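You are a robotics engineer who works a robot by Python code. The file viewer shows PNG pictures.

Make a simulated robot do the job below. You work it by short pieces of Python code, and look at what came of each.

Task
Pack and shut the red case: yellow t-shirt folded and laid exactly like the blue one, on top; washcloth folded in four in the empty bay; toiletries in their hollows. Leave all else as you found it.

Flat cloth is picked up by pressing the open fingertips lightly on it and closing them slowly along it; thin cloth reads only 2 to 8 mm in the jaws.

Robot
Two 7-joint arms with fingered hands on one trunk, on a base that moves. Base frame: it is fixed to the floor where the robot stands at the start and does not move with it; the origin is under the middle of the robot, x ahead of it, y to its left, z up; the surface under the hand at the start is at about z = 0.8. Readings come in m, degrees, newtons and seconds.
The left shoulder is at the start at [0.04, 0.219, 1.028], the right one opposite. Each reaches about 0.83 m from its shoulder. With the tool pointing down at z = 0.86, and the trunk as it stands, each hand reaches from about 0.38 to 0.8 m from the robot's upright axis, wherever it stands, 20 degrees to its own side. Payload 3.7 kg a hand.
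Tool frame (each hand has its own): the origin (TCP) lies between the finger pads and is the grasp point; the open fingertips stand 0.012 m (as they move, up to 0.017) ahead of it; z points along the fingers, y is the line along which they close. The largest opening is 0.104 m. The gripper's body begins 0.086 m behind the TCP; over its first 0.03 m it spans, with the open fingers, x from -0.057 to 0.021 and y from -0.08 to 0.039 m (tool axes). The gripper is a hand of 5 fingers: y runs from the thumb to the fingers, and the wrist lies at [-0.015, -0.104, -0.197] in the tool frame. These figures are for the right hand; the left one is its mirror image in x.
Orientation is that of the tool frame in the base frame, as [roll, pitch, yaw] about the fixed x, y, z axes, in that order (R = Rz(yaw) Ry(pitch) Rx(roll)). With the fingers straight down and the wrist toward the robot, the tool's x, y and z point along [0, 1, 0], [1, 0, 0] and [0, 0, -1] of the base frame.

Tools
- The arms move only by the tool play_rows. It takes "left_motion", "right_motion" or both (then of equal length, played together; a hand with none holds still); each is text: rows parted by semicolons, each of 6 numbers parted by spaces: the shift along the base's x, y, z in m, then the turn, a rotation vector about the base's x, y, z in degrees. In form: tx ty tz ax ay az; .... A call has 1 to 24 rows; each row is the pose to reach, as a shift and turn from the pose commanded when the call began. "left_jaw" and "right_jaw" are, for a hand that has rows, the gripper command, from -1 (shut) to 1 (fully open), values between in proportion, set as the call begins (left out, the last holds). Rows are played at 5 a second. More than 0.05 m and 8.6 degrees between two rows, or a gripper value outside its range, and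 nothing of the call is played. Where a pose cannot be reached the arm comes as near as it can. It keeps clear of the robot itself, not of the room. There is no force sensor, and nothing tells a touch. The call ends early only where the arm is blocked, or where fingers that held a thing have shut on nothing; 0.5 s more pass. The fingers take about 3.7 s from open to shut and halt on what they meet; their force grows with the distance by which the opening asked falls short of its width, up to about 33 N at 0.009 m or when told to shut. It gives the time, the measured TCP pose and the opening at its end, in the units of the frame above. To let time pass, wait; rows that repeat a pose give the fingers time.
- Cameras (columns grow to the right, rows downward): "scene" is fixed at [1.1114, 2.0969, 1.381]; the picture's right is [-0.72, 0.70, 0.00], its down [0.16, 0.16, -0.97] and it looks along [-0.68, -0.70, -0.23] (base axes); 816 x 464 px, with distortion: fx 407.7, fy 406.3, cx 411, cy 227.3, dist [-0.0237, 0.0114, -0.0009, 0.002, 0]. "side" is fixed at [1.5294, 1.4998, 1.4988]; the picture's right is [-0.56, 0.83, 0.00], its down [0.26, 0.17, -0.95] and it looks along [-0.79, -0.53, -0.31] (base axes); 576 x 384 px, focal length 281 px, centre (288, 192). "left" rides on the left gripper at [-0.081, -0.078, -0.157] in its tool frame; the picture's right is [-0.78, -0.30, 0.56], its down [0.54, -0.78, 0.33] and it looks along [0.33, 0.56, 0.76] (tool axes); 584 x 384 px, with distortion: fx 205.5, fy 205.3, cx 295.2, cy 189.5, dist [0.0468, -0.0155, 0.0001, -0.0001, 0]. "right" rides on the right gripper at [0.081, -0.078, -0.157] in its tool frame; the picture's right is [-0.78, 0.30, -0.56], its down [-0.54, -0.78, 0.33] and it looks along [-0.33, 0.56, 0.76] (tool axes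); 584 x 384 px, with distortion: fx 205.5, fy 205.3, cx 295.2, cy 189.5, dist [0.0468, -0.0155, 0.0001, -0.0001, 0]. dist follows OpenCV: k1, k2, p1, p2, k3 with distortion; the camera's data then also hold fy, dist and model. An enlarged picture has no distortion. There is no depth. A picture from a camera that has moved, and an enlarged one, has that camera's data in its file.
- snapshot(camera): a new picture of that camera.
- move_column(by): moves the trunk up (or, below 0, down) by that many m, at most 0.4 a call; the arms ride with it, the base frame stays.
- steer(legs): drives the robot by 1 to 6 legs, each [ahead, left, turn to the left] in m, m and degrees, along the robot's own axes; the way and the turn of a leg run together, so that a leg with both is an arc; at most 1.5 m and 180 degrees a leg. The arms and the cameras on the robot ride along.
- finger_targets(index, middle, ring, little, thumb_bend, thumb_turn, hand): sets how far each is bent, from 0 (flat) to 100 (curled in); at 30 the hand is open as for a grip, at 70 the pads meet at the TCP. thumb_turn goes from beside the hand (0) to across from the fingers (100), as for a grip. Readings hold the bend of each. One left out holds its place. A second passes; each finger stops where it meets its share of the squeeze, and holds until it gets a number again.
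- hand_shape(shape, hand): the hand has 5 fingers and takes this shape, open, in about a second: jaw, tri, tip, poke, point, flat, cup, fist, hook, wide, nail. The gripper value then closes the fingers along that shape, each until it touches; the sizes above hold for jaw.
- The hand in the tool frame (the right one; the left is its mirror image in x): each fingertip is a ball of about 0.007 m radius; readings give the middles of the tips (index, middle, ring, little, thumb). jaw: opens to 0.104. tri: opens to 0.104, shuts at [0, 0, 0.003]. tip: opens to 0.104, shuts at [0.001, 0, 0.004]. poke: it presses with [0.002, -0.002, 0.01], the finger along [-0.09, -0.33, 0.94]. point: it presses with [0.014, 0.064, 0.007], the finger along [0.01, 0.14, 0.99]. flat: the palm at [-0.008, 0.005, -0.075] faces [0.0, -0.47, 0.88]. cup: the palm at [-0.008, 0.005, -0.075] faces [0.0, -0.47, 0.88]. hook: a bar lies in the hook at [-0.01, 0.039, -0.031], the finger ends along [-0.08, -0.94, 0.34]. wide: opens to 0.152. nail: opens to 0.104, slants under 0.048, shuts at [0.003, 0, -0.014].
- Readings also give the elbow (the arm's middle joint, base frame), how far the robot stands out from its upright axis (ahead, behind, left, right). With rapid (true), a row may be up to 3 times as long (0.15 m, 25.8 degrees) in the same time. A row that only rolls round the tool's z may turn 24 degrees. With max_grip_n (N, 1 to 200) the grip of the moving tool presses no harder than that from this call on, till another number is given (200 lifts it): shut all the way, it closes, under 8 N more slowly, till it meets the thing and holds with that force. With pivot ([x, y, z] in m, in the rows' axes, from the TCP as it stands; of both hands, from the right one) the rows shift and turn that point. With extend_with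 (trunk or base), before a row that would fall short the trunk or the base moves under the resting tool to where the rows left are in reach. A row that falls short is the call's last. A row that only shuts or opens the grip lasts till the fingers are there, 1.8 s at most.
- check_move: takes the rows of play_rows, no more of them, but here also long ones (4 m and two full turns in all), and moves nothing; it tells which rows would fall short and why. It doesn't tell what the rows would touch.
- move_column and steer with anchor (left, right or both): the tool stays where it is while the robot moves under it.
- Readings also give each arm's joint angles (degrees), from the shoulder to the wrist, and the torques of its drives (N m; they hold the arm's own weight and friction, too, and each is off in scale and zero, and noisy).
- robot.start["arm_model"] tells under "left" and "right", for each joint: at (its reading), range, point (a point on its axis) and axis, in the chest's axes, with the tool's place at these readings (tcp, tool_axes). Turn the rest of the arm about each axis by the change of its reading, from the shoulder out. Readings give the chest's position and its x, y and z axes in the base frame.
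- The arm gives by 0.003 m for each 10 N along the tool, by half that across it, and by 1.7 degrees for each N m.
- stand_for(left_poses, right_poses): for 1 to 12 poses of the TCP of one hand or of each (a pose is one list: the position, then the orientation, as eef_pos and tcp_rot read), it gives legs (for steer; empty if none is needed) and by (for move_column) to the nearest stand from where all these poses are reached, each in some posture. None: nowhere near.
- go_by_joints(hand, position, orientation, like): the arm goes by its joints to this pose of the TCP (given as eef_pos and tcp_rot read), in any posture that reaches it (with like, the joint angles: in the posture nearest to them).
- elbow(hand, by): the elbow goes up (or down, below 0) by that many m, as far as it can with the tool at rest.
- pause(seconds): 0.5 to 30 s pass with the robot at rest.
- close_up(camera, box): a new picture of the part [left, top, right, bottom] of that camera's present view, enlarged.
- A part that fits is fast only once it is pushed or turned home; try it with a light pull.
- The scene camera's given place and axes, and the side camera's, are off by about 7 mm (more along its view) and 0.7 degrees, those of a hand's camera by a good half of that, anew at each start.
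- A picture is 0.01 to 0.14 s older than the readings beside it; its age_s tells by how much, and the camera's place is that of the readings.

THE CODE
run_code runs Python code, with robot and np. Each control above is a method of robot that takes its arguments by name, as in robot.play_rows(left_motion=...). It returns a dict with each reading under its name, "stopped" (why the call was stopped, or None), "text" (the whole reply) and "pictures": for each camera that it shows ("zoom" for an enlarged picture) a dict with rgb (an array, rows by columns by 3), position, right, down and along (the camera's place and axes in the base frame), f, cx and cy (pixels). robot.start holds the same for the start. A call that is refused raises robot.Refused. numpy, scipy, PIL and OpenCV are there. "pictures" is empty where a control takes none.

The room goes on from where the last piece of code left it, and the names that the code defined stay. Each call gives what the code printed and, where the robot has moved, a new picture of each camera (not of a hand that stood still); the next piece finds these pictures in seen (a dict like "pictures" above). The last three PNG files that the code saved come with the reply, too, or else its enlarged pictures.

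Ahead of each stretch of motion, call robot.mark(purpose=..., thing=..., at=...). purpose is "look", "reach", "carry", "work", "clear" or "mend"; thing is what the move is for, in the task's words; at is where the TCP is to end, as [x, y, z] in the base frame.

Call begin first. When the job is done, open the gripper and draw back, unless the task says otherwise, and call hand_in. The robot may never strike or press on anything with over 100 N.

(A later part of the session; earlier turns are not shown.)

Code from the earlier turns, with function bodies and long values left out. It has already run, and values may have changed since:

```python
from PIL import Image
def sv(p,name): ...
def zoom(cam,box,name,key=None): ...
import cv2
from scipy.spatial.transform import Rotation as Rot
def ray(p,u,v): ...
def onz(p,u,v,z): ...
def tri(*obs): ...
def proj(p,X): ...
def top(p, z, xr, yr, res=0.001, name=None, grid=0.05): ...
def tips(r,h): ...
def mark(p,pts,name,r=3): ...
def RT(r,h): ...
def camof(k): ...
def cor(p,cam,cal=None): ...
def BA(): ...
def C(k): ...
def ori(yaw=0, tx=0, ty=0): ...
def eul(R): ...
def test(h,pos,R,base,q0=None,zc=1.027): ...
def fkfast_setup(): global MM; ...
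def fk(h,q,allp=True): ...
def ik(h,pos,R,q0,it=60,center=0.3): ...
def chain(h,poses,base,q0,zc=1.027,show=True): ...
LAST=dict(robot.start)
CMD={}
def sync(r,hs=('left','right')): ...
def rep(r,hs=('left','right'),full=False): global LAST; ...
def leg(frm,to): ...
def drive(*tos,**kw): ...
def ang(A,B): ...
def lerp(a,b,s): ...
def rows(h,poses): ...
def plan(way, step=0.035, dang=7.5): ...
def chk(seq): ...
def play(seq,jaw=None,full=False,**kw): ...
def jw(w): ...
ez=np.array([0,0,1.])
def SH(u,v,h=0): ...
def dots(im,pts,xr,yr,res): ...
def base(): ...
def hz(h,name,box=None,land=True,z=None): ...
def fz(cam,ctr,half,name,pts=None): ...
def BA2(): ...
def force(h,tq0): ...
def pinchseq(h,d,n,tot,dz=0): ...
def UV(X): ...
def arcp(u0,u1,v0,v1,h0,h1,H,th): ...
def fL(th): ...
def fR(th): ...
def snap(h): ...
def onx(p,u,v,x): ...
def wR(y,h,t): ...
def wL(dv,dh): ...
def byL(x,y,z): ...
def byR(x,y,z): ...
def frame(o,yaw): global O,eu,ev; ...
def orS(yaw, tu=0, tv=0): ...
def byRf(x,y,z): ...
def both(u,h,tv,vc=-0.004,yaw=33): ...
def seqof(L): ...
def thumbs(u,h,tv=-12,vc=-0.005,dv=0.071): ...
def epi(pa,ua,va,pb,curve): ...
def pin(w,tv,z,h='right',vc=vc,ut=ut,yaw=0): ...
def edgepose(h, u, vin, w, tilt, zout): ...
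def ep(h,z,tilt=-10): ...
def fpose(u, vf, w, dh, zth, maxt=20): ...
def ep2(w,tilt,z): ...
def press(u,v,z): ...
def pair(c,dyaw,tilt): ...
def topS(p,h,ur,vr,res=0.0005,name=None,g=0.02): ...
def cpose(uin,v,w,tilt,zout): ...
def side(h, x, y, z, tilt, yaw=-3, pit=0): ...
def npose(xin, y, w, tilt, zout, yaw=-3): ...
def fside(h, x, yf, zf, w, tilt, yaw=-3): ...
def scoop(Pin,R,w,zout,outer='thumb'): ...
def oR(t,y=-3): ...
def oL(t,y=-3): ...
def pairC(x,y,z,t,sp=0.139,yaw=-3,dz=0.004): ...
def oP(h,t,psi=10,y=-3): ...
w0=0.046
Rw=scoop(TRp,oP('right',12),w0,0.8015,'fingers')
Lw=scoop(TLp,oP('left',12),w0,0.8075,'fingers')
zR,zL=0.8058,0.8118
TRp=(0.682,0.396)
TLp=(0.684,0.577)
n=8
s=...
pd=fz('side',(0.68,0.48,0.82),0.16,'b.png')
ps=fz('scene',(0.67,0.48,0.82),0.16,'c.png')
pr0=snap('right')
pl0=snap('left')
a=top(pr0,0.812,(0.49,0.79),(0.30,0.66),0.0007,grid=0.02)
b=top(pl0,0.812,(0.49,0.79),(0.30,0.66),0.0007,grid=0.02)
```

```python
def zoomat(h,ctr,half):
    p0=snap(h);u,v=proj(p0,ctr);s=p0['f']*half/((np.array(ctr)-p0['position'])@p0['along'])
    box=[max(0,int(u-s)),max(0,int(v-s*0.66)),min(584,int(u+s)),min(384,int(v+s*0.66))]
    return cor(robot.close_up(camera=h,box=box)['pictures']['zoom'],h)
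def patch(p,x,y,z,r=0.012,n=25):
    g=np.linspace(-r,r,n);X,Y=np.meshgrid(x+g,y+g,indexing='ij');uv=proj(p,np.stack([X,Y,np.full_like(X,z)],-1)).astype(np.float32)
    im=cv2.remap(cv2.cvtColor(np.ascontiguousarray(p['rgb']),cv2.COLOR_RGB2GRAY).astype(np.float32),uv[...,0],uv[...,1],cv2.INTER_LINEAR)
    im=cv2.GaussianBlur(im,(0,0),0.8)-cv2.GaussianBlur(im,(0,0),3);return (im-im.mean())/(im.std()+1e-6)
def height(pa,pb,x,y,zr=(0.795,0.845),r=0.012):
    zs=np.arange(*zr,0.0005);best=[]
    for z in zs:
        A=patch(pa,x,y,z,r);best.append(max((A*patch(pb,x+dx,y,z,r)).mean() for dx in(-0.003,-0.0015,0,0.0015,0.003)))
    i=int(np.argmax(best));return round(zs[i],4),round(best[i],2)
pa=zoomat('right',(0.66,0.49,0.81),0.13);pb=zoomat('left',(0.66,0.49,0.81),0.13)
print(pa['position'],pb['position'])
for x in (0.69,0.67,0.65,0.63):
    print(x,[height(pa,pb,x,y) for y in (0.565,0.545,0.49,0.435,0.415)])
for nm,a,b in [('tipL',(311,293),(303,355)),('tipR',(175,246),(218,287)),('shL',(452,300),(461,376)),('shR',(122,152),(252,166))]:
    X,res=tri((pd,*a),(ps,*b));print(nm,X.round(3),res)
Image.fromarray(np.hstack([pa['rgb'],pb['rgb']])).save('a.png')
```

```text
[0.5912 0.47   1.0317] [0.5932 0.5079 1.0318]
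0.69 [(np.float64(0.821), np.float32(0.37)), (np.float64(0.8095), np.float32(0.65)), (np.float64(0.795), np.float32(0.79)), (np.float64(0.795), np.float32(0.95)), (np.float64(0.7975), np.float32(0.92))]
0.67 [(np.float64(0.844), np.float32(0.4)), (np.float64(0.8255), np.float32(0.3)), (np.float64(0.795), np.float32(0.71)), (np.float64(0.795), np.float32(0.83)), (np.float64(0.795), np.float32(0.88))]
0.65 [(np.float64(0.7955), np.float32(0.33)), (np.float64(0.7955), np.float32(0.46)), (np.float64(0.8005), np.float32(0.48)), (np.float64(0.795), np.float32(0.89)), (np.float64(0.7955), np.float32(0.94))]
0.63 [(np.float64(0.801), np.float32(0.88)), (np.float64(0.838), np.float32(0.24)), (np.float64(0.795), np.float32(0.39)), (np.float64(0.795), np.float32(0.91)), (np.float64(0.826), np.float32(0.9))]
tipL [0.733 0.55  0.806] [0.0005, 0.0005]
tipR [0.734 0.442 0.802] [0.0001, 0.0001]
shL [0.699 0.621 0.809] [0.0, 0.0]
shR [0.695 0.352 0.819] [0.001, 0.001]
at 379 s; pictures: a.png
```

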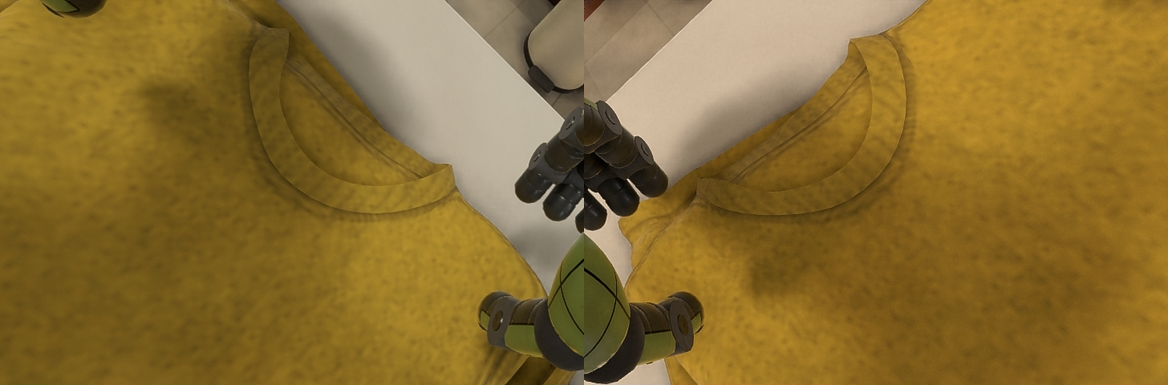

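```python
def upin(h,x,y,ztip,R): 
    T=np.array([x,y,0.]);T[2]=ztip-(R@np.array([0,0,0.0037]))[2];return (T,R)
Rw=upin('right',0.670,0.392,0.809,oP('right',0));Lw=upin('left',0.672,0.580,0.816,oP('left',0))
robot.mark(purpose='mend',thing='yellow t-shirt',at=[float(x) for x in Rw[0]])
s=plan({'right':[(Rw[0]+0.012*ez,Rw[1]),Rw],'left':[(Lw[0]+0.012*ez,Lw[1]),Lw]},step=[0.02,0.006]);play(s)
pd2=fz('side',(0.68,0.49,0.82),0.15,'a.png')
play({'right':[Rw]*10,'left':[Lw]*10},jaw={'right':-1,'left':-1})
s=plan({'right':[(np.array([0.662,0.393,0.865]),oP('right',6))],'left':[(np.array([0.664,0.579,0.87]),oP('left',6))]},step=0.012);play(s)
pd=fz('side',(0.66,0.48,0.83),0.18,'b.png')
ps=fz('scene',(0.65,0.48,0.83),0.2,'c.png')
```

```text
t 381.1 stopped None base [0.1013, 0.448, -2.5] chest [0.1059, 0.4515, 1.151]
  right [0.6693 0.3921 0.8133] d [-0.7  0.1  0.6] da 0.3 w 0.0427 q [51, 16, -59, 86, 25, -75, 45] tq [13.62, -1.51, 6.67, 3.93, -0.23, 0.4, -0.18]
  left [0.6714 0.5802 0.8204] d [-0.6  0.2  0.7] da 0.2 w 0.0421 q [47, 34, -52, 95, 34, -71, 37] tq [13.35, 0.32, 6.39, 4.01, -0.28, 0.57, -0.03]
t 385.1 stopped None base [0.1014, 0.4479, -2.5] chest [0.105, 0.4514, 1.1508]
  right [0.6692 0.392  0.814 ] d [-0.8  0.   1.3] da 0.3 w 0.0 q [51, 16, -59, 86, 25, -75, 45] tq [13.2, -0.54, 6.04, 3.12, -0.13, 0.07, -0.04]
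  left [0.6715 0.5792 0.8218] d [-0.5 -0.8  2.1] da 0.3 w 0.0 q [47, 34, -52, 95, 34, -71, 37] tq [12.04, 1.52, 5.72, 3.03, -0.41, 0.22, -0.1]
t 386.7 stopped None base [0.1013, 0.448, -2.5] chest [0.1064, 0.4513, 1.1496]
  right [0.6615 0.3934 0.8652] d [-0.5  0.4  0.2] da 0.1 w 0.0 q [57, 16, -56, 87, 34, -85, 44] tq [15.26, 0.02, 6.56, 3.72, -0.17, 0.34, -0.1]
  left [0.6631 0.5788 0.8701] d [-0.9 -0.2  0.1] da 0.4 w 0.0 q [54, 33, -50, 96, 43, -82, 35] tq [14.66, 0.0, 6.84, 3.49, -0.39, 0.52, -0.07]
at 387 s; pictures: scene, right, left, side, a.png, b.png, c.png
```

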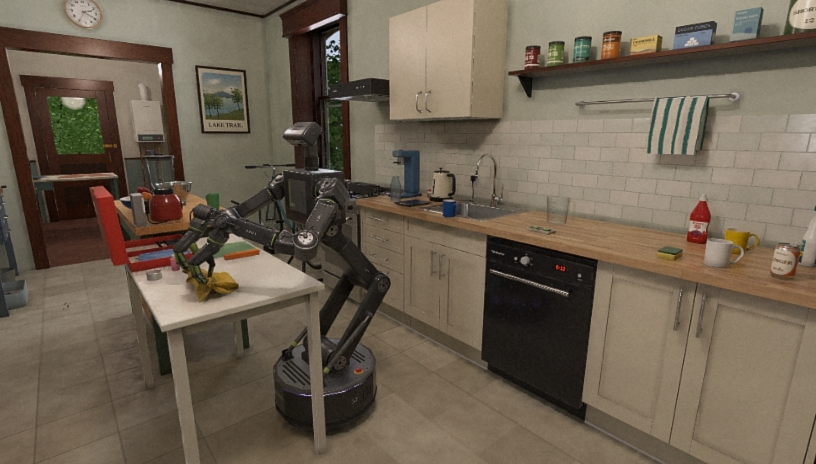

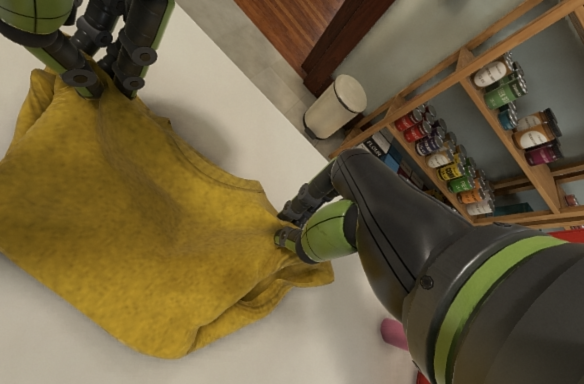

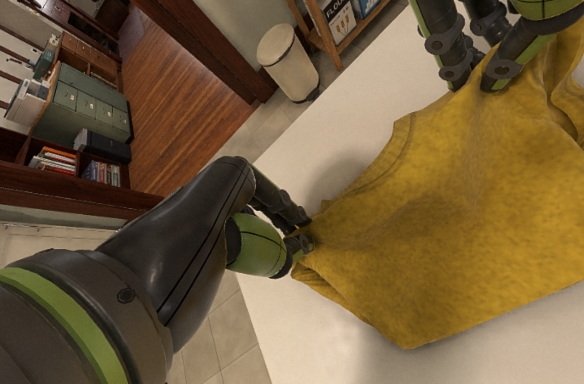

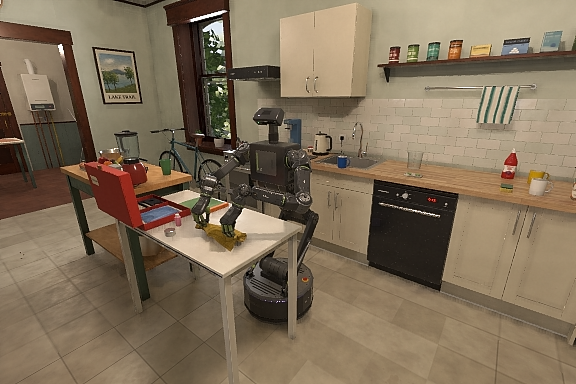

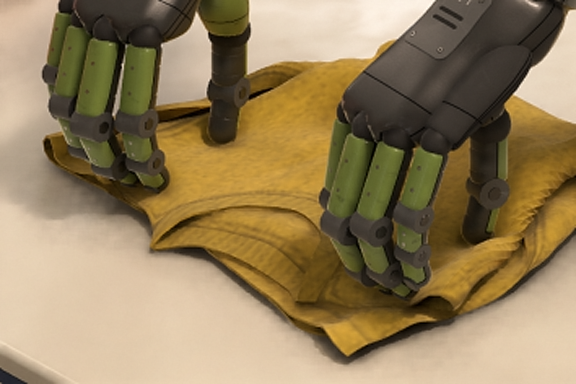

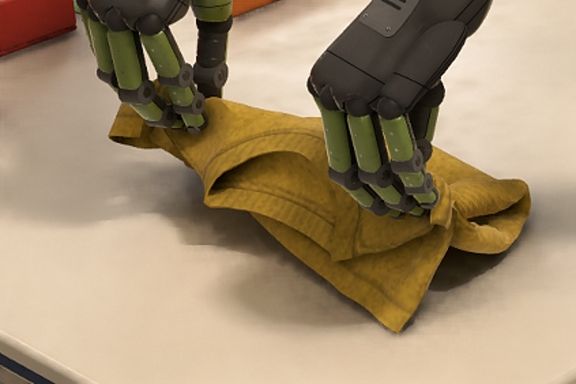

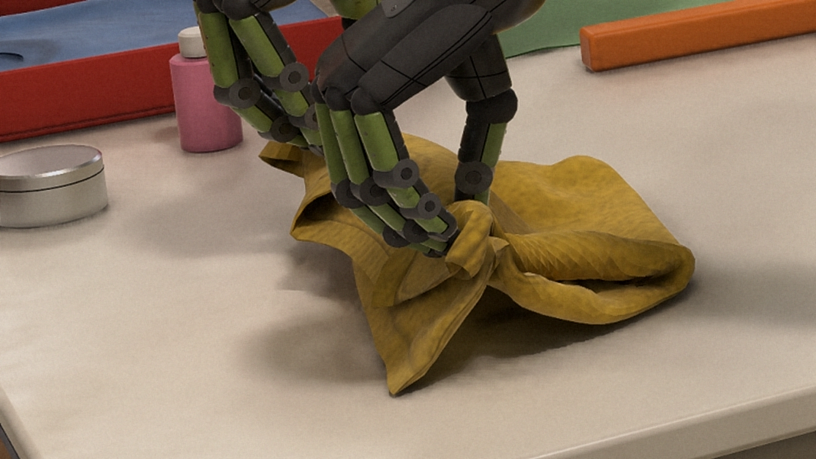

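```python
robot.mark(purpose='mend',thing='yellow t-shirt',at=[0.67,0.392,0.85])
Rw=upin('right',0.672,0.392,0.815,oP('right',0));Lw=upin('left',0.674,0.580,0.821,oP('left',0))
s=plan({'right':[Rw],'left':[Lw]},step=0.016);play(s)
s={'right':[Rw]*5+[(Rw[0]+[0,0,0.008],Rw[1]),(Rw[0]+[0,-0.003,0.022],Rw[1])],'left':[Lw]*5+[(Lw[0]+[0,0,0.008],Lw[1]),(Lw[0]+[0,0.003,0.022],Lw[1])]}
old=dict(CMD);CMD.update({h:s[h][-1] for h in s})
Rh=(np.array([0.70,0.335,0.865]),ori(-30,0,4));Lh=(np.array([0.735,0.595,0.87]),ori(-8,0,6))
s2=plan({'right':[Rh],'left':[Lh]},step=0.02,dang=7);CMD.update(old)
s={h:s[h]+s2[h] for h in s};chk(s);play(s,jaw={'right':jw(0.036),'left':jw(0.036)})
pd=fz('side',(0.68,0.47,0.82),0.17,'b.png')
pr=hz('right','c.png',box=[190,150,350,310])
pr0=snap('right');pl0=snap('left')
a=top(pr0,0.806,(0.49,0.79),(0.28,0.66),0.0007,grid=0.02);b=top(pl0,0.802,(0.49,0.79),(0.28,0.66),0.0007,grid=0.02)
Image.fromarray(np.hstack([a,b])).save('a.png')
```

```text
t 388.2 stopped None base [0.1014, 0.448, -2.5] chest [0.1059, 0.4513, 1.1496]
  right [0.6714 0.3922 0.8195] d [-0.6  0.2  0.8] da 0.5 w 0.0 q [52, 16, -59, 86, 26, -76, 45] tq [13.61, 0.06, 6.22, 3.49, -0.36, 0.28, -0.1]
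  left [0.6734 0.5796 0.8254] d [-0.6 -0.4  0.7] da 0.3 w 0.0 q [47, 34, -52, 95, 35, -72, 36] tq [13.08, 1.13, 6.78, 3.87, -0.45, 0.51, -0.03]
every row is in reach
left fingertips at the last pose, as now bent (base frame): [[0.739, 0.588, 0.865], [0.741, 0.605, 0.865], [0.738, 0.623, 0.869], [0.742, 0.637, 0.882], [0.723, 0.596, 0.869]]
right fingertips at the last pose, as now bent (base frame): [[0.706, 0.339, 0.86], [0.698, 0.325, 0.861], [0.686, 0.31, 0.865], [0.68, 0.297, 0.879], [0.689, 0.342, 0.862]]
t 392.3 stopped None base [0.1014, 0.4479, -2.5] chest [0.107, 0.4515, 1.1499]
  right [0.7001 0.335  0.8658] d [0.1 0.  0.8] da 0.1 w 0.0381 q [59, 10, -54, 76, 18, -98, 68] tq [15.44, -0.65, 5.45, 3.45, -0.34, -0.02, -0.08]
  left [0.7344 0.5955 0.87  ] d [-0.6  0.5  0. ] da 0.2 w 0.0375 q [60, 27, -51, 76, 42, -77, 30] tq [16.62, -0.37, 6.52, 4.33, -0.36, 0.73, -0.02]
at 392 s; pictures: scene, right, left, side, b.png, c.png, a.png
```

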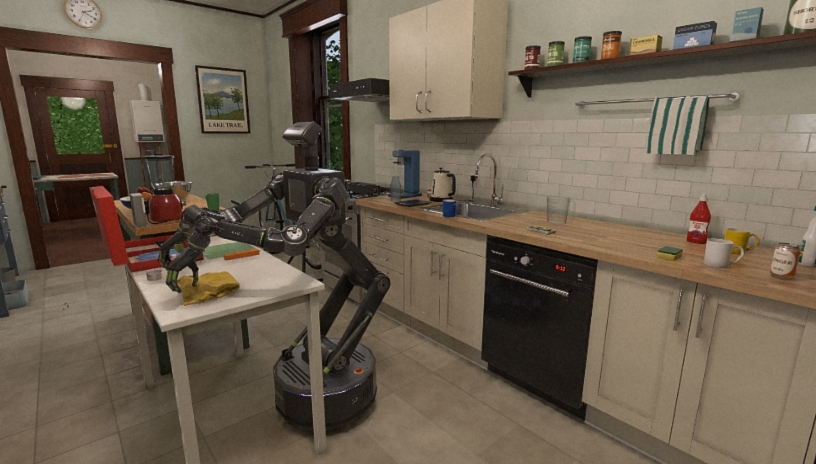

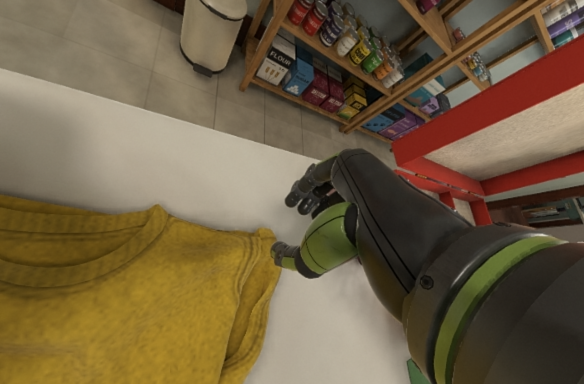

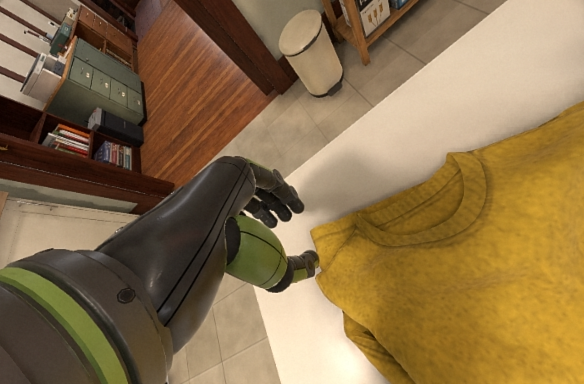

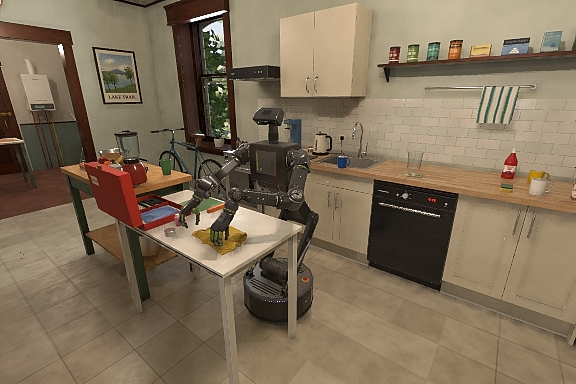

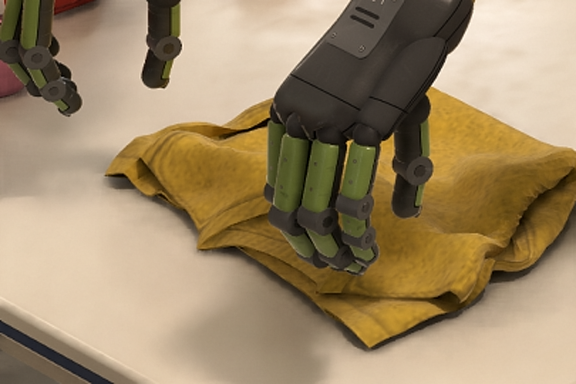

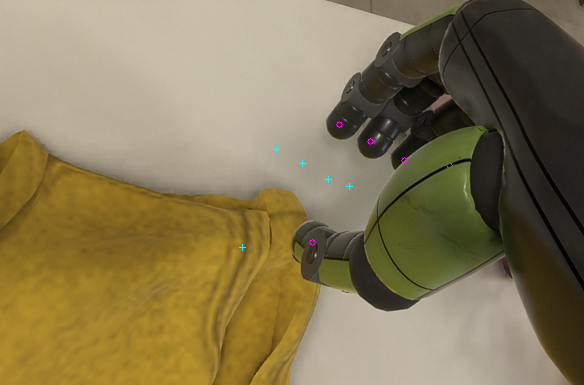

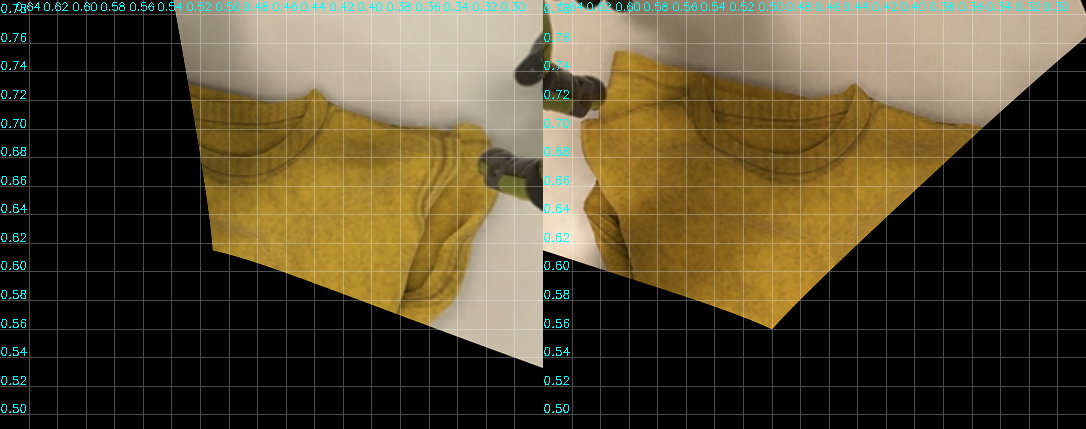

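```python
TRp=(0.668,0.323);TLp=(0.726,0.599);w0=0.036
def oH(t): return Rot.from_euler('z',-3,degrees=True).as_matrix()@ori(0,0,t)
Rw=scoop(TRp,oH(5),w0,0.7995,'fingers');Lw=scoop(TLp,oH(4),w0,0.807,'fingers')
robot.mark(purpose='mend',thing='yellow t-shirt',at=[float(x) for x in Rw[0]])
s=plan({'right':[(Rw[0]+0.025*ez,Rw[1]),Rw],'left':[(Lw[0]+0.025*ez,Lw[1]),Lw]},step=[0.02,0.009]);play(s)
print(tips(LAST,'right'),tips(LAST,'left'))
pr=hz('right','a.png',box=[210,160,350,300]);pl=hz('left','b.png',box=[235,160,375,300])
pd=fz('side',(0.69,0.47,0.82),0.17,'c.png')
```

```text
t 394.1 stopped None base [0.1014, 0.448, -2.5] chest [0.1054, 0.4509, 1.1496]
  right [0.6934 0.3213 0.8079] d [-0.  -0.4  2.7] da 0.5 w 0.0381 q [52, 20, -55, 79, 28, -77, 46] tq [13.47, -0.4, 5.0, 3.21, 0.11, 0.08, -0.08]
  left [0.7512 0.5971 0.8155] d [-0.2 -0.6  3.2] da 0.2 w 0.0373 q [56, 24, -52, 69, 35, -69, 34] tq [13.77, -0.49, 4.53, 2.93, -0.13, 0.18, -0.12]
[[0.718  0.3264 0.8019]
 [0.7183 0.3097 0.8028]
 [0.7177 0.2913 0.8048]
 [0.7202 0.2769 0.8182]
 [0.6668 0.3223 0.8076]] [[0.7762 0.59   0.8112]
 [0.7768 0.6075 0.8098]
 [0.777  0.6229 0.8134]
 [0.7826 0.6391 0.8264]
 [0.7253 0.5986 0.8137]]
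at 394 s; pictures: scene, right, left, side, a.png, b.png, c.png
```

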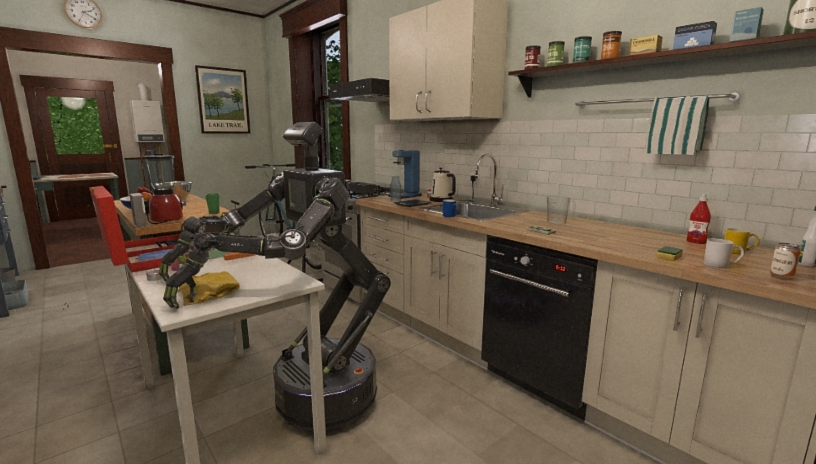

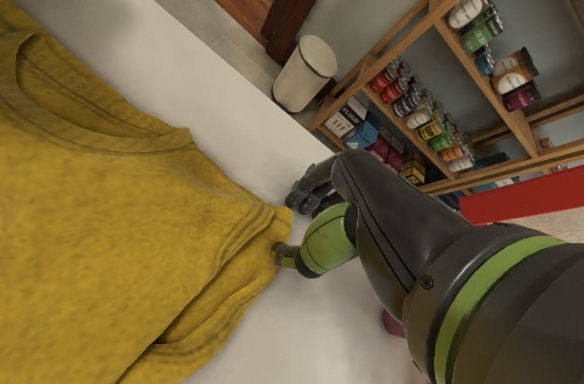

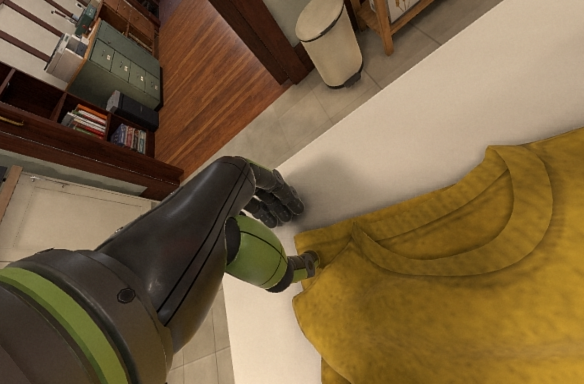

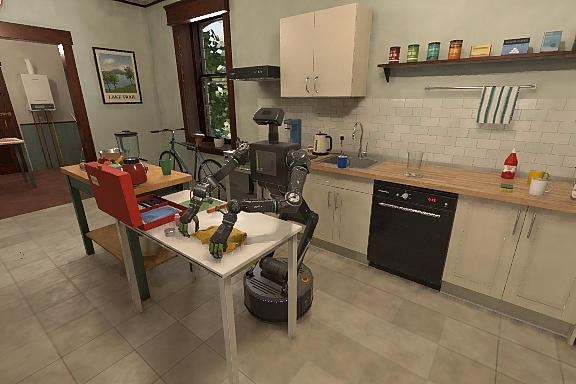

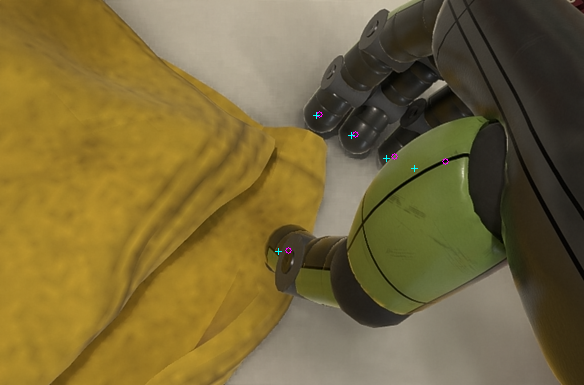

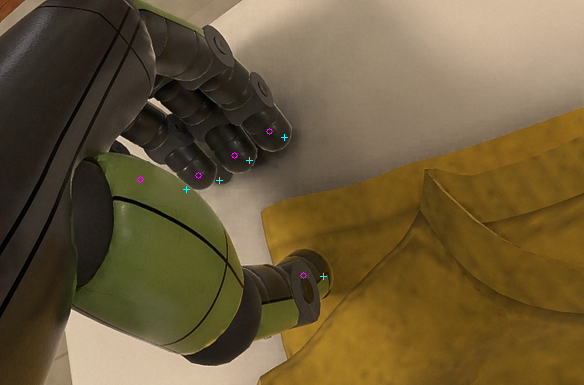

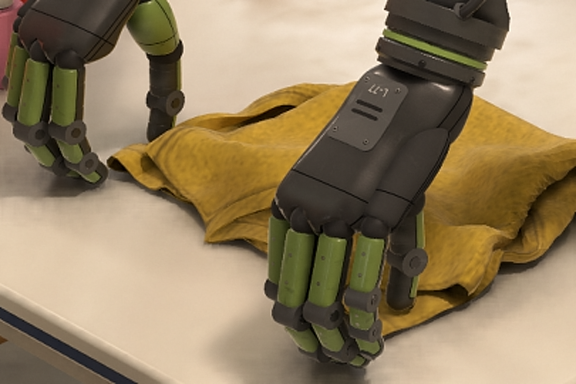

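```python
n=7
s={'right':[scoop(TRp,oH(5+9*min(1,(k+1)/n)),max(0,w0-0.0056*(k+0.6)),0.8003,'fingers') for k in range(n+3)],
   'left':[scoop(TLp,oH(4+9*min(1,(k+1)/n)),max(0,w0-0.0056*(k+0.6)),0.8078,'fingers') for k in range(n+3)]}
play(s,jaw={'right':-1,'left':-1})
TR=(np.array([0.67,0.33,0.90]),oH(8));TL=(np.array([0.70,0.598,0.905]),oH(8))
s=plan({'right':[TR],'left':[TL]},step=0.014);play(s)
pd=fz('side',(0.64,0.47,0.85),0.22,'b.png')
ps=fz('scene',(0.63,0.47,0.85),0.22,'c.png')
```

```text
t 396.6 stopped None base [0.1013, 0.4479, -2.6] chest [0.1058, 0.4509, 1.1495]
  right [0.6751 0.3224 0.8062] d [-0.8 -0.2  0.8] da 0.3 w 0.0051 q [54, 18, -54, 75, 35, -84, 42] tq [14.26, 0.14, 5.51, 3.65, 0.01, 0.06, -0.04]
  left [0.7332 0.5978 0.8152] d [-0.6 -0.8  2.4] da 0.1 w 0.0 q [59, 22, -52, 65, 41, -77, 30] tq [14.75, -0.3, 4.88, 3.3, -0.31, 0.31, -0.09]
t 398.9 stopped None base [0.1013, 0.4479, -2.5] chest [0.1065, 0.4513, 1.1506]
  right [0.6696 0.3298 0.9006] d [-0.4 -0.2  0.6] da 0.2 w 0.0 q [59, 20, -50, 88, 35, -94, 46] tq [15.76, -0.97, 6.39, 3.48, -0.14, 0.21, -0.14]
  left [0.6995 0.5982 0.9057] d [-0.5  0.2  0.7] da 0.3 w 0.0 q [60, 30, -49, 86, 42, -88, 38] tq [16.19, -0.5, 6.65, 3.4, -0.25, 0.46, -0.08]
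at 399 s; pictures: scene, right, left, side, b.png, c.png
```

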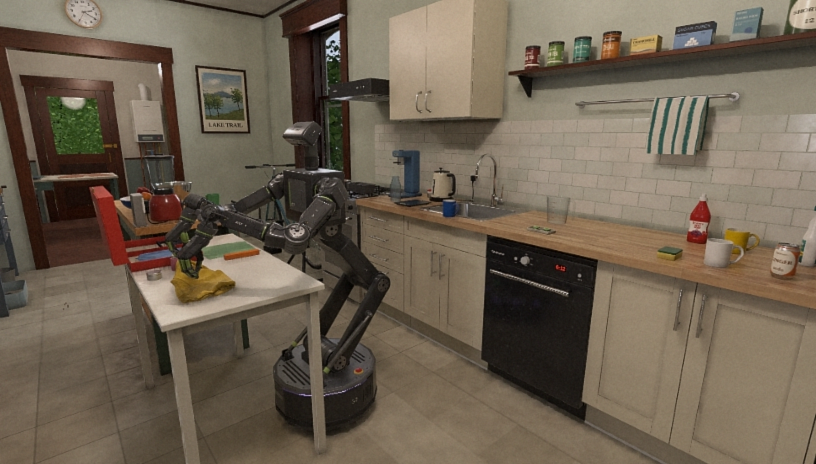

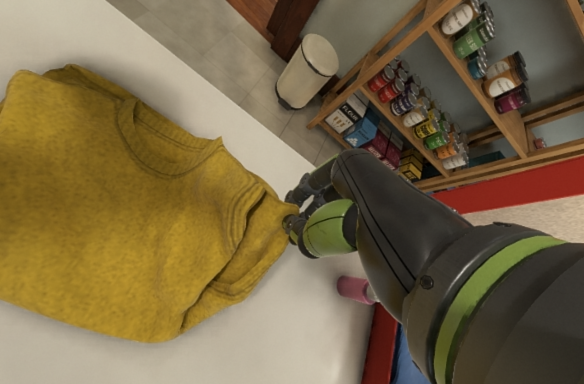

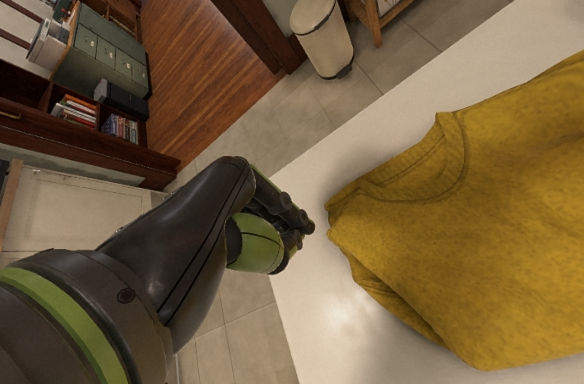

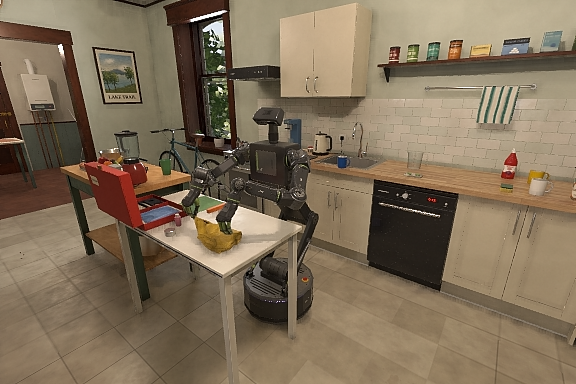

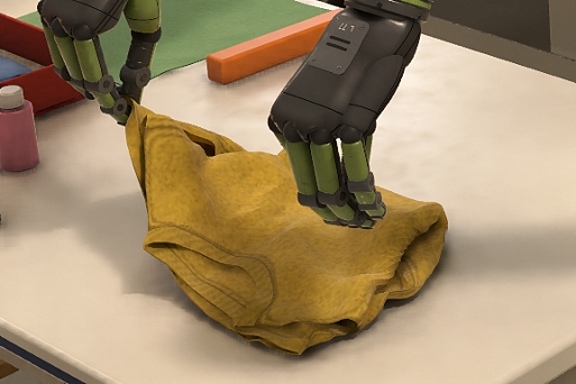

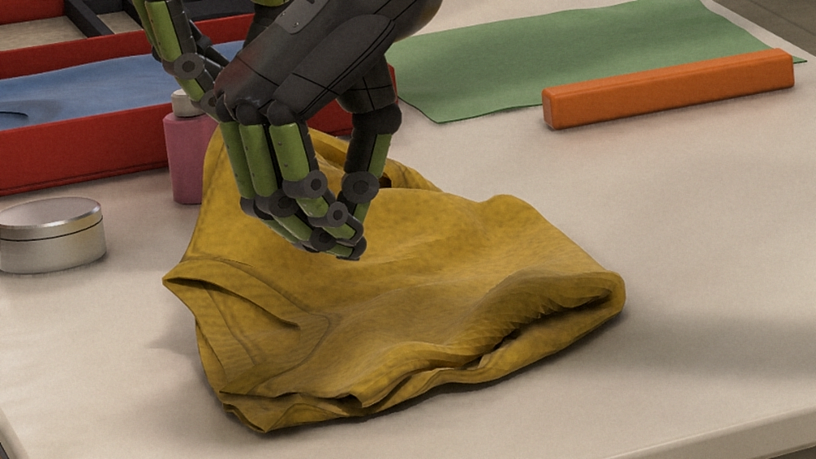

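```python
pl=hz('left','a.png',box=[290,150,440,290],land=False)
pd=fz('side',(0.70,0.56,0.81),0.07,'b.png')
ps=fz('scene',(0.70,0.56,0.81),0.08,'c.png')
```

```text
at 399 s; pictures: a.png, b.png, c.png
```

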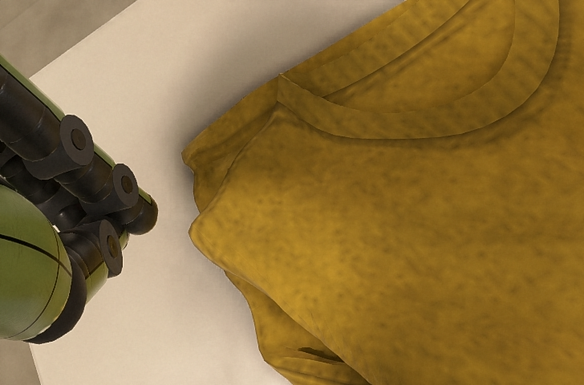

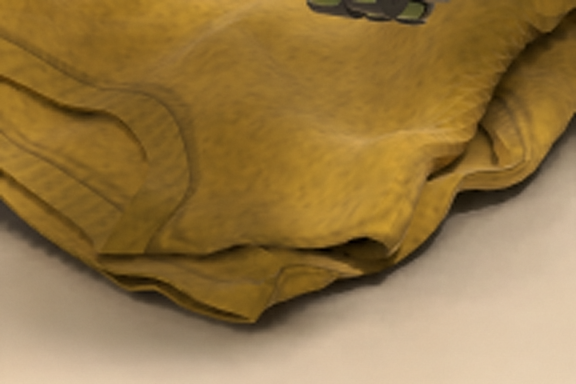

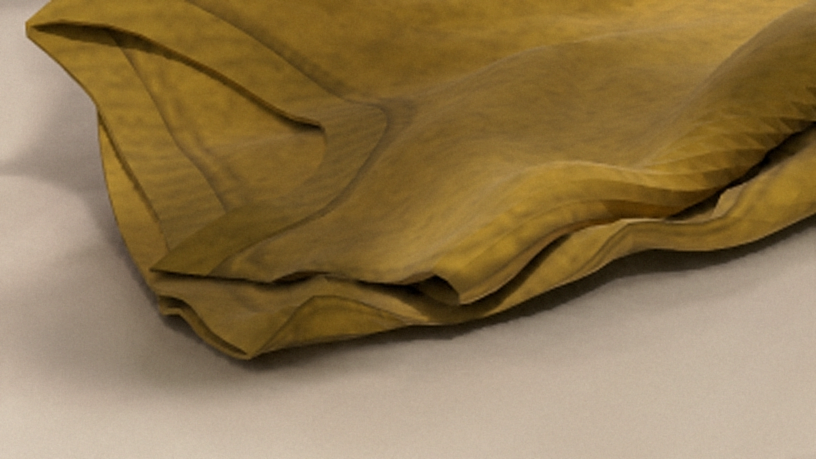

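```python
for nm,a,b in [('corner',(253,322),(249,358)),('ridge',(283,266),(315,296)),('shedge',(255,247),(320,274)),('tip',(100,254),(151,269)),('shc',(392,256),(462,303)),('hem1',(135,290),(163,312))]:
    X,res=tri((pd,*a),(ps,*b));print(nm,X.round(3),res)
a=top(pl,0.804,(0.64,0.78),(0.49,0.64),0.0003,grid=0.01,name='a.png')
```

```text
corner [0.746 0.589 0.801] [0.0002, 0.0002]
ridge [0.73  0.585 0.811] [0.0002, 0.0002]
shedge [0.724 0.567 0.809] [0.0001, 0.0001]
tip [0.749 0.528 0.806] [0.0001, 0.0001]
shc [0.704 0.604 0.808] [0.0004, 0.0004]
hem1 [0.752 0.546 0.801] [0.0, 0.0]
at 399 s; pictures: a.png
```

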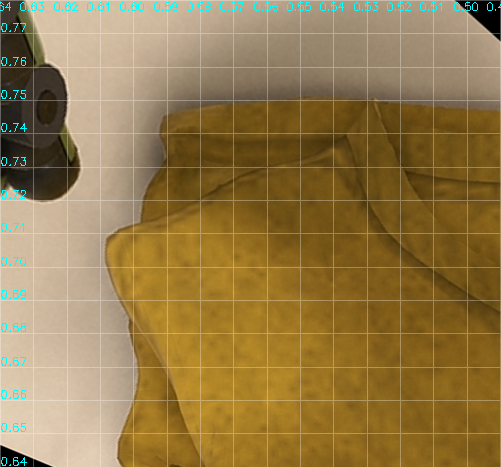

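```python
def fpin(xf,yf,zf,w,dzth):
    # fingers fixed at xf,yf,zf; thumb dzth higher
    d=w+0.0145;t=np.degrees(np.arcsin(min(0.5,dzth/d)));R=oH(t)
    return (np.array([xf,yf,zf])-R@np.array([0,d/2,0.0037]),R)
A=fpin(0.744,0.578,0.8085,0.004,0.004)
robot.mark(purpose='mend',thing='yellow t-shirt',at=[float(x) for x in A[0]])
s=plan({'left':[(A[0]+[0.003,0,0.022],A[1]),A]},step=[0.025,0.008]);play(s,jaw={'left':jw(0.004)})
print(tips(LAST,'left'))
n=7
s={'left':[fpin(0.744,0.578,0.8085,min(0.036,0.004+0.0056*(k+0.5)),0.0045) for k in range(n+1)]};play(s,jaw={'left':jw(0.036)})
print(tips(LAST,'left'))
pl=hz('left','a.png',box=[235,160,375,300],land=False)
pd=fz('side',(0.70,0.56,0.81),0.08,'b.png')
ps=fz('scene',(0.70,0.56,0.81),0.08,'c.png')
```

```text
t 401.2 stopped None base [0.1014, 0.448, -2.5] chest [0.1059, 0.4508, 1.1509]
  left [0.7363 0.5777 0.8186] d [ 0.5 -0.7  4.5] da 0.2 w 0.0014 q [59, 20, -52, 64, 40, -77, 32] tq [12.11, -0.46, 3.98, 3.04, 0.05, 0.06, -0.07]
[[0.7415 0.5726 0.8127]
 [0.745  0.5876 0.8135]
 [0.7477 0.6054 0.817 ]
 [0.7516 0.6199 0.8273]
 [0.7256 0.5779 0.8176]]
t 403.5 stopped None base [0.1014, 0.4479, -2.5] chest [0.1063, 0.451, 1.1508]
  left [0.7198 0.5788 0.8157] d [ 0.6 -0.5  1.3] da 0.2 w 0.0292 q [54, 26, -54, 78, 34, -74, 40] tq [13.65, -0.48, 5.08, 3.63, 0.0, 0.03, -0.09]
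[[0.7367 0.572  0.8117]
 [0.7438 0.5889 0.8115]
 [0.7416 0.6053 0.8137]
 [0.7451 0.6188 0.8264]
 [0.7086 0.5786 0.8162]]
at 404 s; pictures: scene, left, side, a.png, b.png, c.png
```

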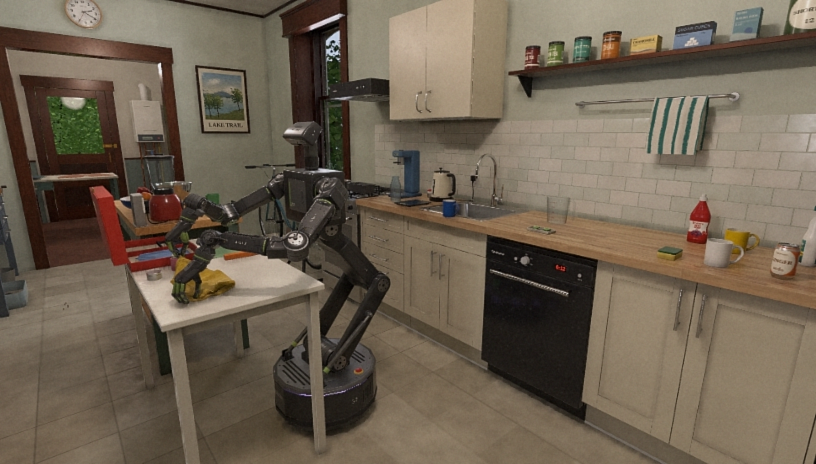

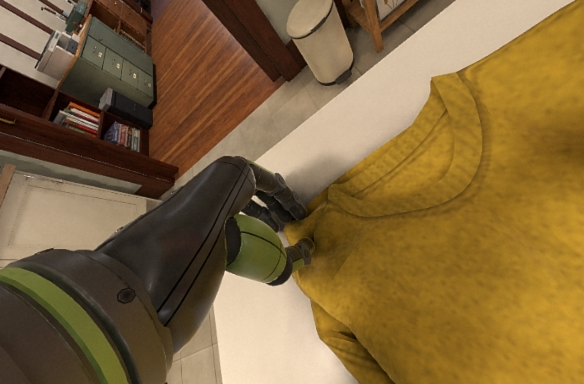

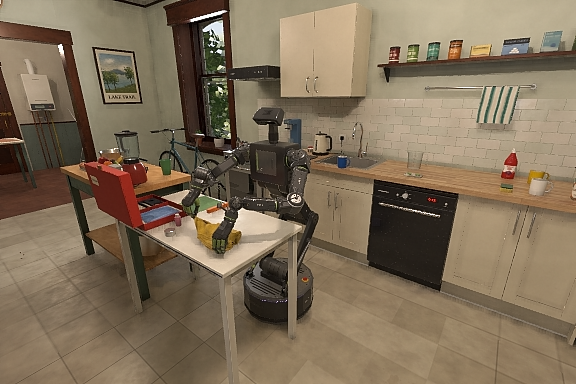

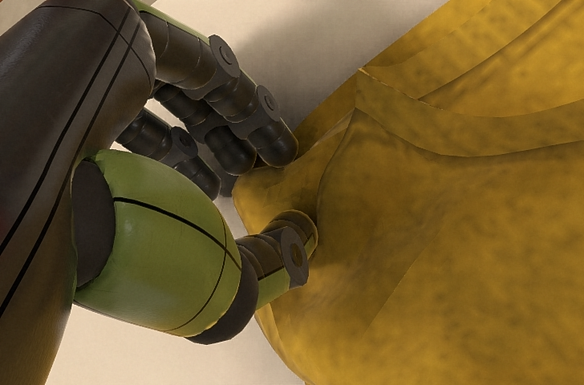

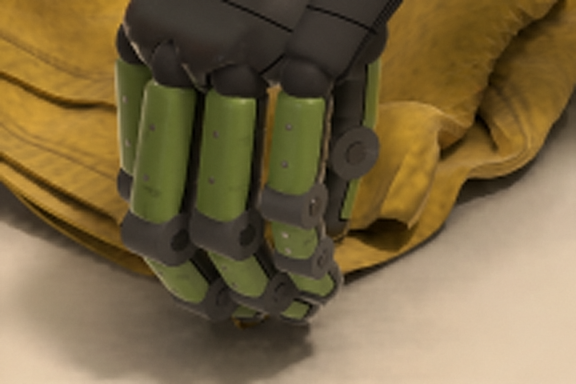

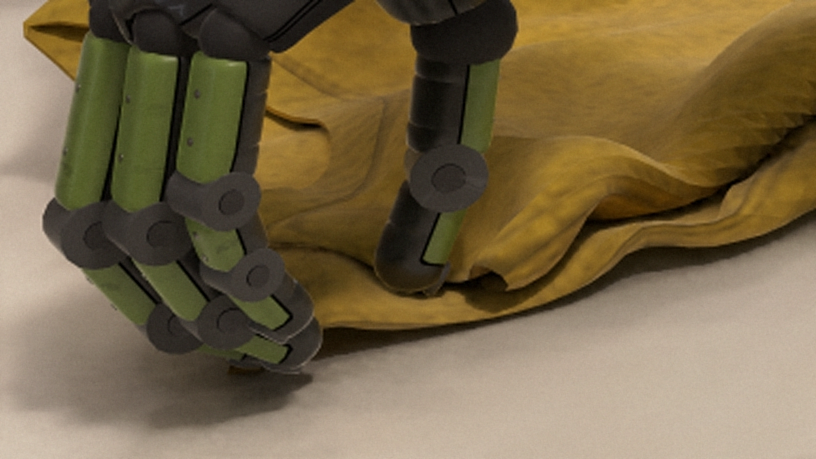

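```python
A=upin('left',0.721,0.578,0.8085,oH(2))
s={'left':[lerp(CMD['left'],A,0.5),A,A]};play(s)
play({'left':[A]*8},jaw={'left':-1})
TL=(np.array([0.70,0.59,0.905]),oH(6))
s=plan({'left':[TL]},step=0.012);play(s,full=True)
pd=fz('side',(0.64,0.47,0.85),0.22,'b.png')
ps=fz('scene',(0.63,0.47,0.85),0.22,'c.png')
```

```text
t 404.7 stopped None base [0.1013, 0.448, -2.5] chest [0.1057, 0.451, 1.1508]
  left [0.7208 0.5775 0.8154] d [-0.2 -0.5  3.2] da 0.4 w 0.027 q [52, 27, -54, 81, 31, -72, 42] tq [12.57, -0.72, 4.76, 2.96, -0.2, 0.38, -0.01]
t 407.0 stopped None base [0.1013, 0.4479, -2.5] chest [0.1057, 0.4508, 1.1508]
  left [0.7203 0.5768 0.8147] d [-0.7 -1.2  2.5] da 0.4 w 0.0051 q [52, 26, -54, 80, 31, -72, 42] tq [13.17, 0.29, 5.08, 3.11, -0.22, 0.21, -0.1]
t 409.2 stopped None base [0.1013, 0.4479, -2.5] chest [0.1067, 0.4512, 1.1506]
  left [0.699  0.5899 0.9056] d [-1.  -0.1  0.6] da 0.2 w 0.0043 q [59, 29, -49, 88, 40, -88, 40] tq [16.14, 0.05, 6.92, 3.8, -0.4, 0.48, -0.08]
    bend [70.0, 64.0, 70.0, 71.0, 78.0, 100.0] tips [[-0.0076, 0.0076, 0.0038], [0.0126, 0.0153, 0.0056], [0.0283, 0.0057, -0.0001], [0.0423, 0.0065, -0.0127], [0.0024, 0.0104, -0.0047]] elbow [0.411, 0.797, 1.018]
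at 410 s; pictures: scene, left, side, b.png, c.png
```

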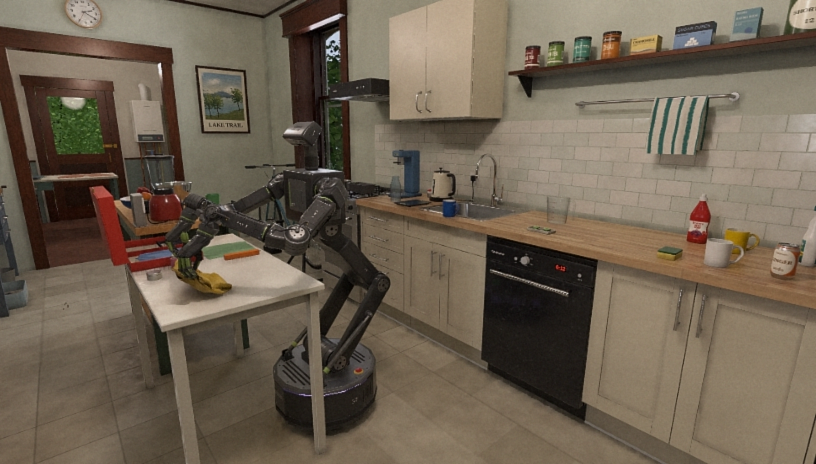

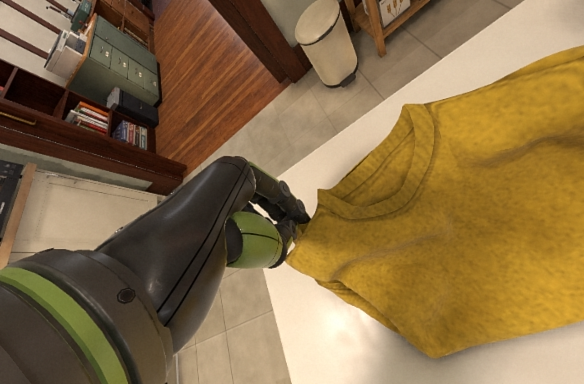

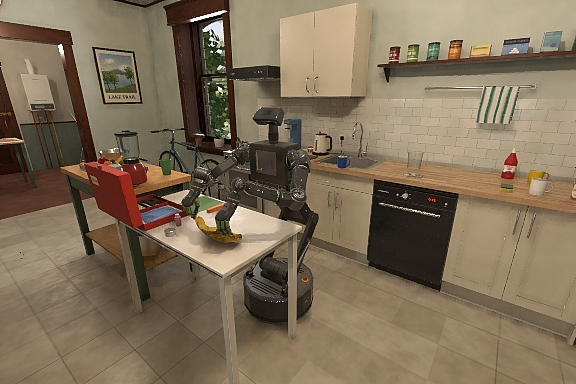

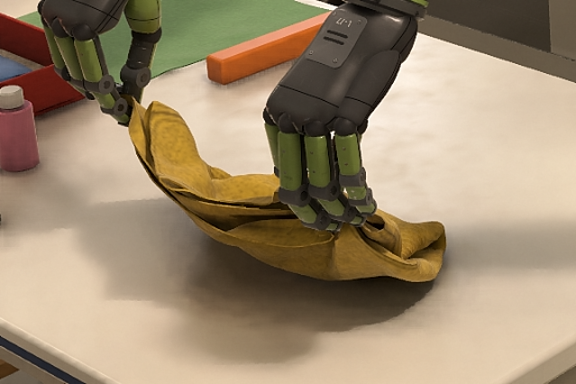

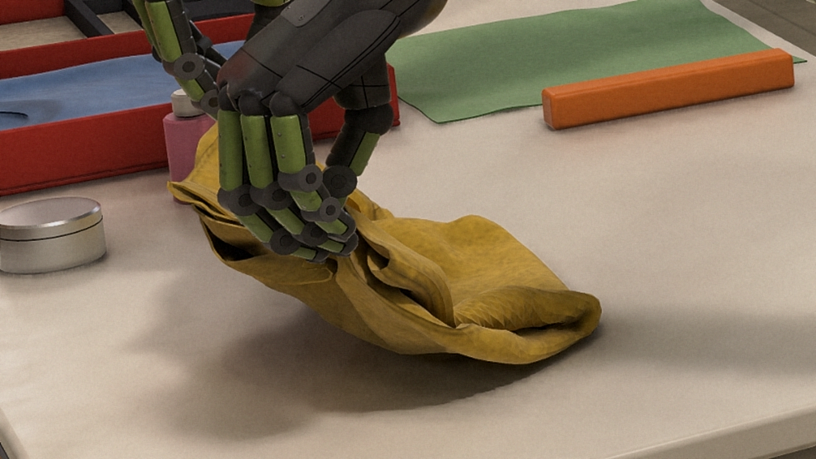

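```python
TR=(np.array([0.60,0.345,1.12]),oH(0));TL=(np.array([0.615,0.602,1.124]),oH(0))
robot.mark(purpose='mend',thing='yellow t-shirt',at=[float(x) for x in TR[0]])
s=plan({'right':[TR],'left':[TL]},step=0.018);chk(s);play(s,full=True)
pd=fz('side',(0.6,0.47,0.96),0.3,'b.png')
ps=fz('scene',(0.6,0.47,0.96),0.34,'c.png')
```

```text
every row is in reach
left fingertips at the last pose, as now bent (base frame): [[0.621, 0.595, 1.121], [0.63, 0.614, 1.119], [0.622, 0.63, 1.124], [0.624, 0.645, 1.136], [0.625, 0.605, 1.129]]
right fingertips at the last pose, as now bent (base frame): [[0.612, 0.352, 1.115], [0.589, 0.336, 1.122], [0.598, 0.317, 1.12], [0.599, 0.302, 1.133], [0.602, 0.346, 1.121]]
t 412.9 stopped None base [0.1013, 0.448, -2.5] chest [0.1057, 0.4512, 1.1504]
  right [0.5999 0.3441 1.1205] d [-0.1 -0.9  0.5] da 0.2 w 0.0 q [97, 28, -66, 103, 66, -103, 67] tq [14.51, -0.13, 6.66, -0.67, -0.28, 0.18, -0.07]
    bend [66.0, 75.0, 72.0, 72.0, 73.0, 100.0] tips [[0.0075, 0.0125, 0.0049], [-0.01, -0.0094, -0.0018], [-0.0276, 0.0007, 0.0004], [-0.0432, 0.0023, -0.0125], [0.0008, 0.0017, -0.0015]] elbow [0.411, 0.0819, 1.1939]
  left [0.6141 0.6025 1.1241] d [-0.9  0.5  0.1] da 0.5 w 0.0043 q [91, 41, -57, 106, 66, -104, 55] tq [13.54, -2.11, 7.26, -0.04, -0.68, 0.53, -0.07]
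    bend [70.0, 64.0, 70.0, 71.0, 78.0, 100.0] tips [[-0.0076, 0.0076, 0.0038], [0.0134, 0.0149, 0.005], [0.0283, 0.0057, -0.0001], [0.0423, 0.0065, -0.0127], [0.0024, 0.0104, -0.0047]] elbow [0.4129, 0.85, 1.1659]
at 414 s; pictures: scene, right, left, side, b.png, c.png
```

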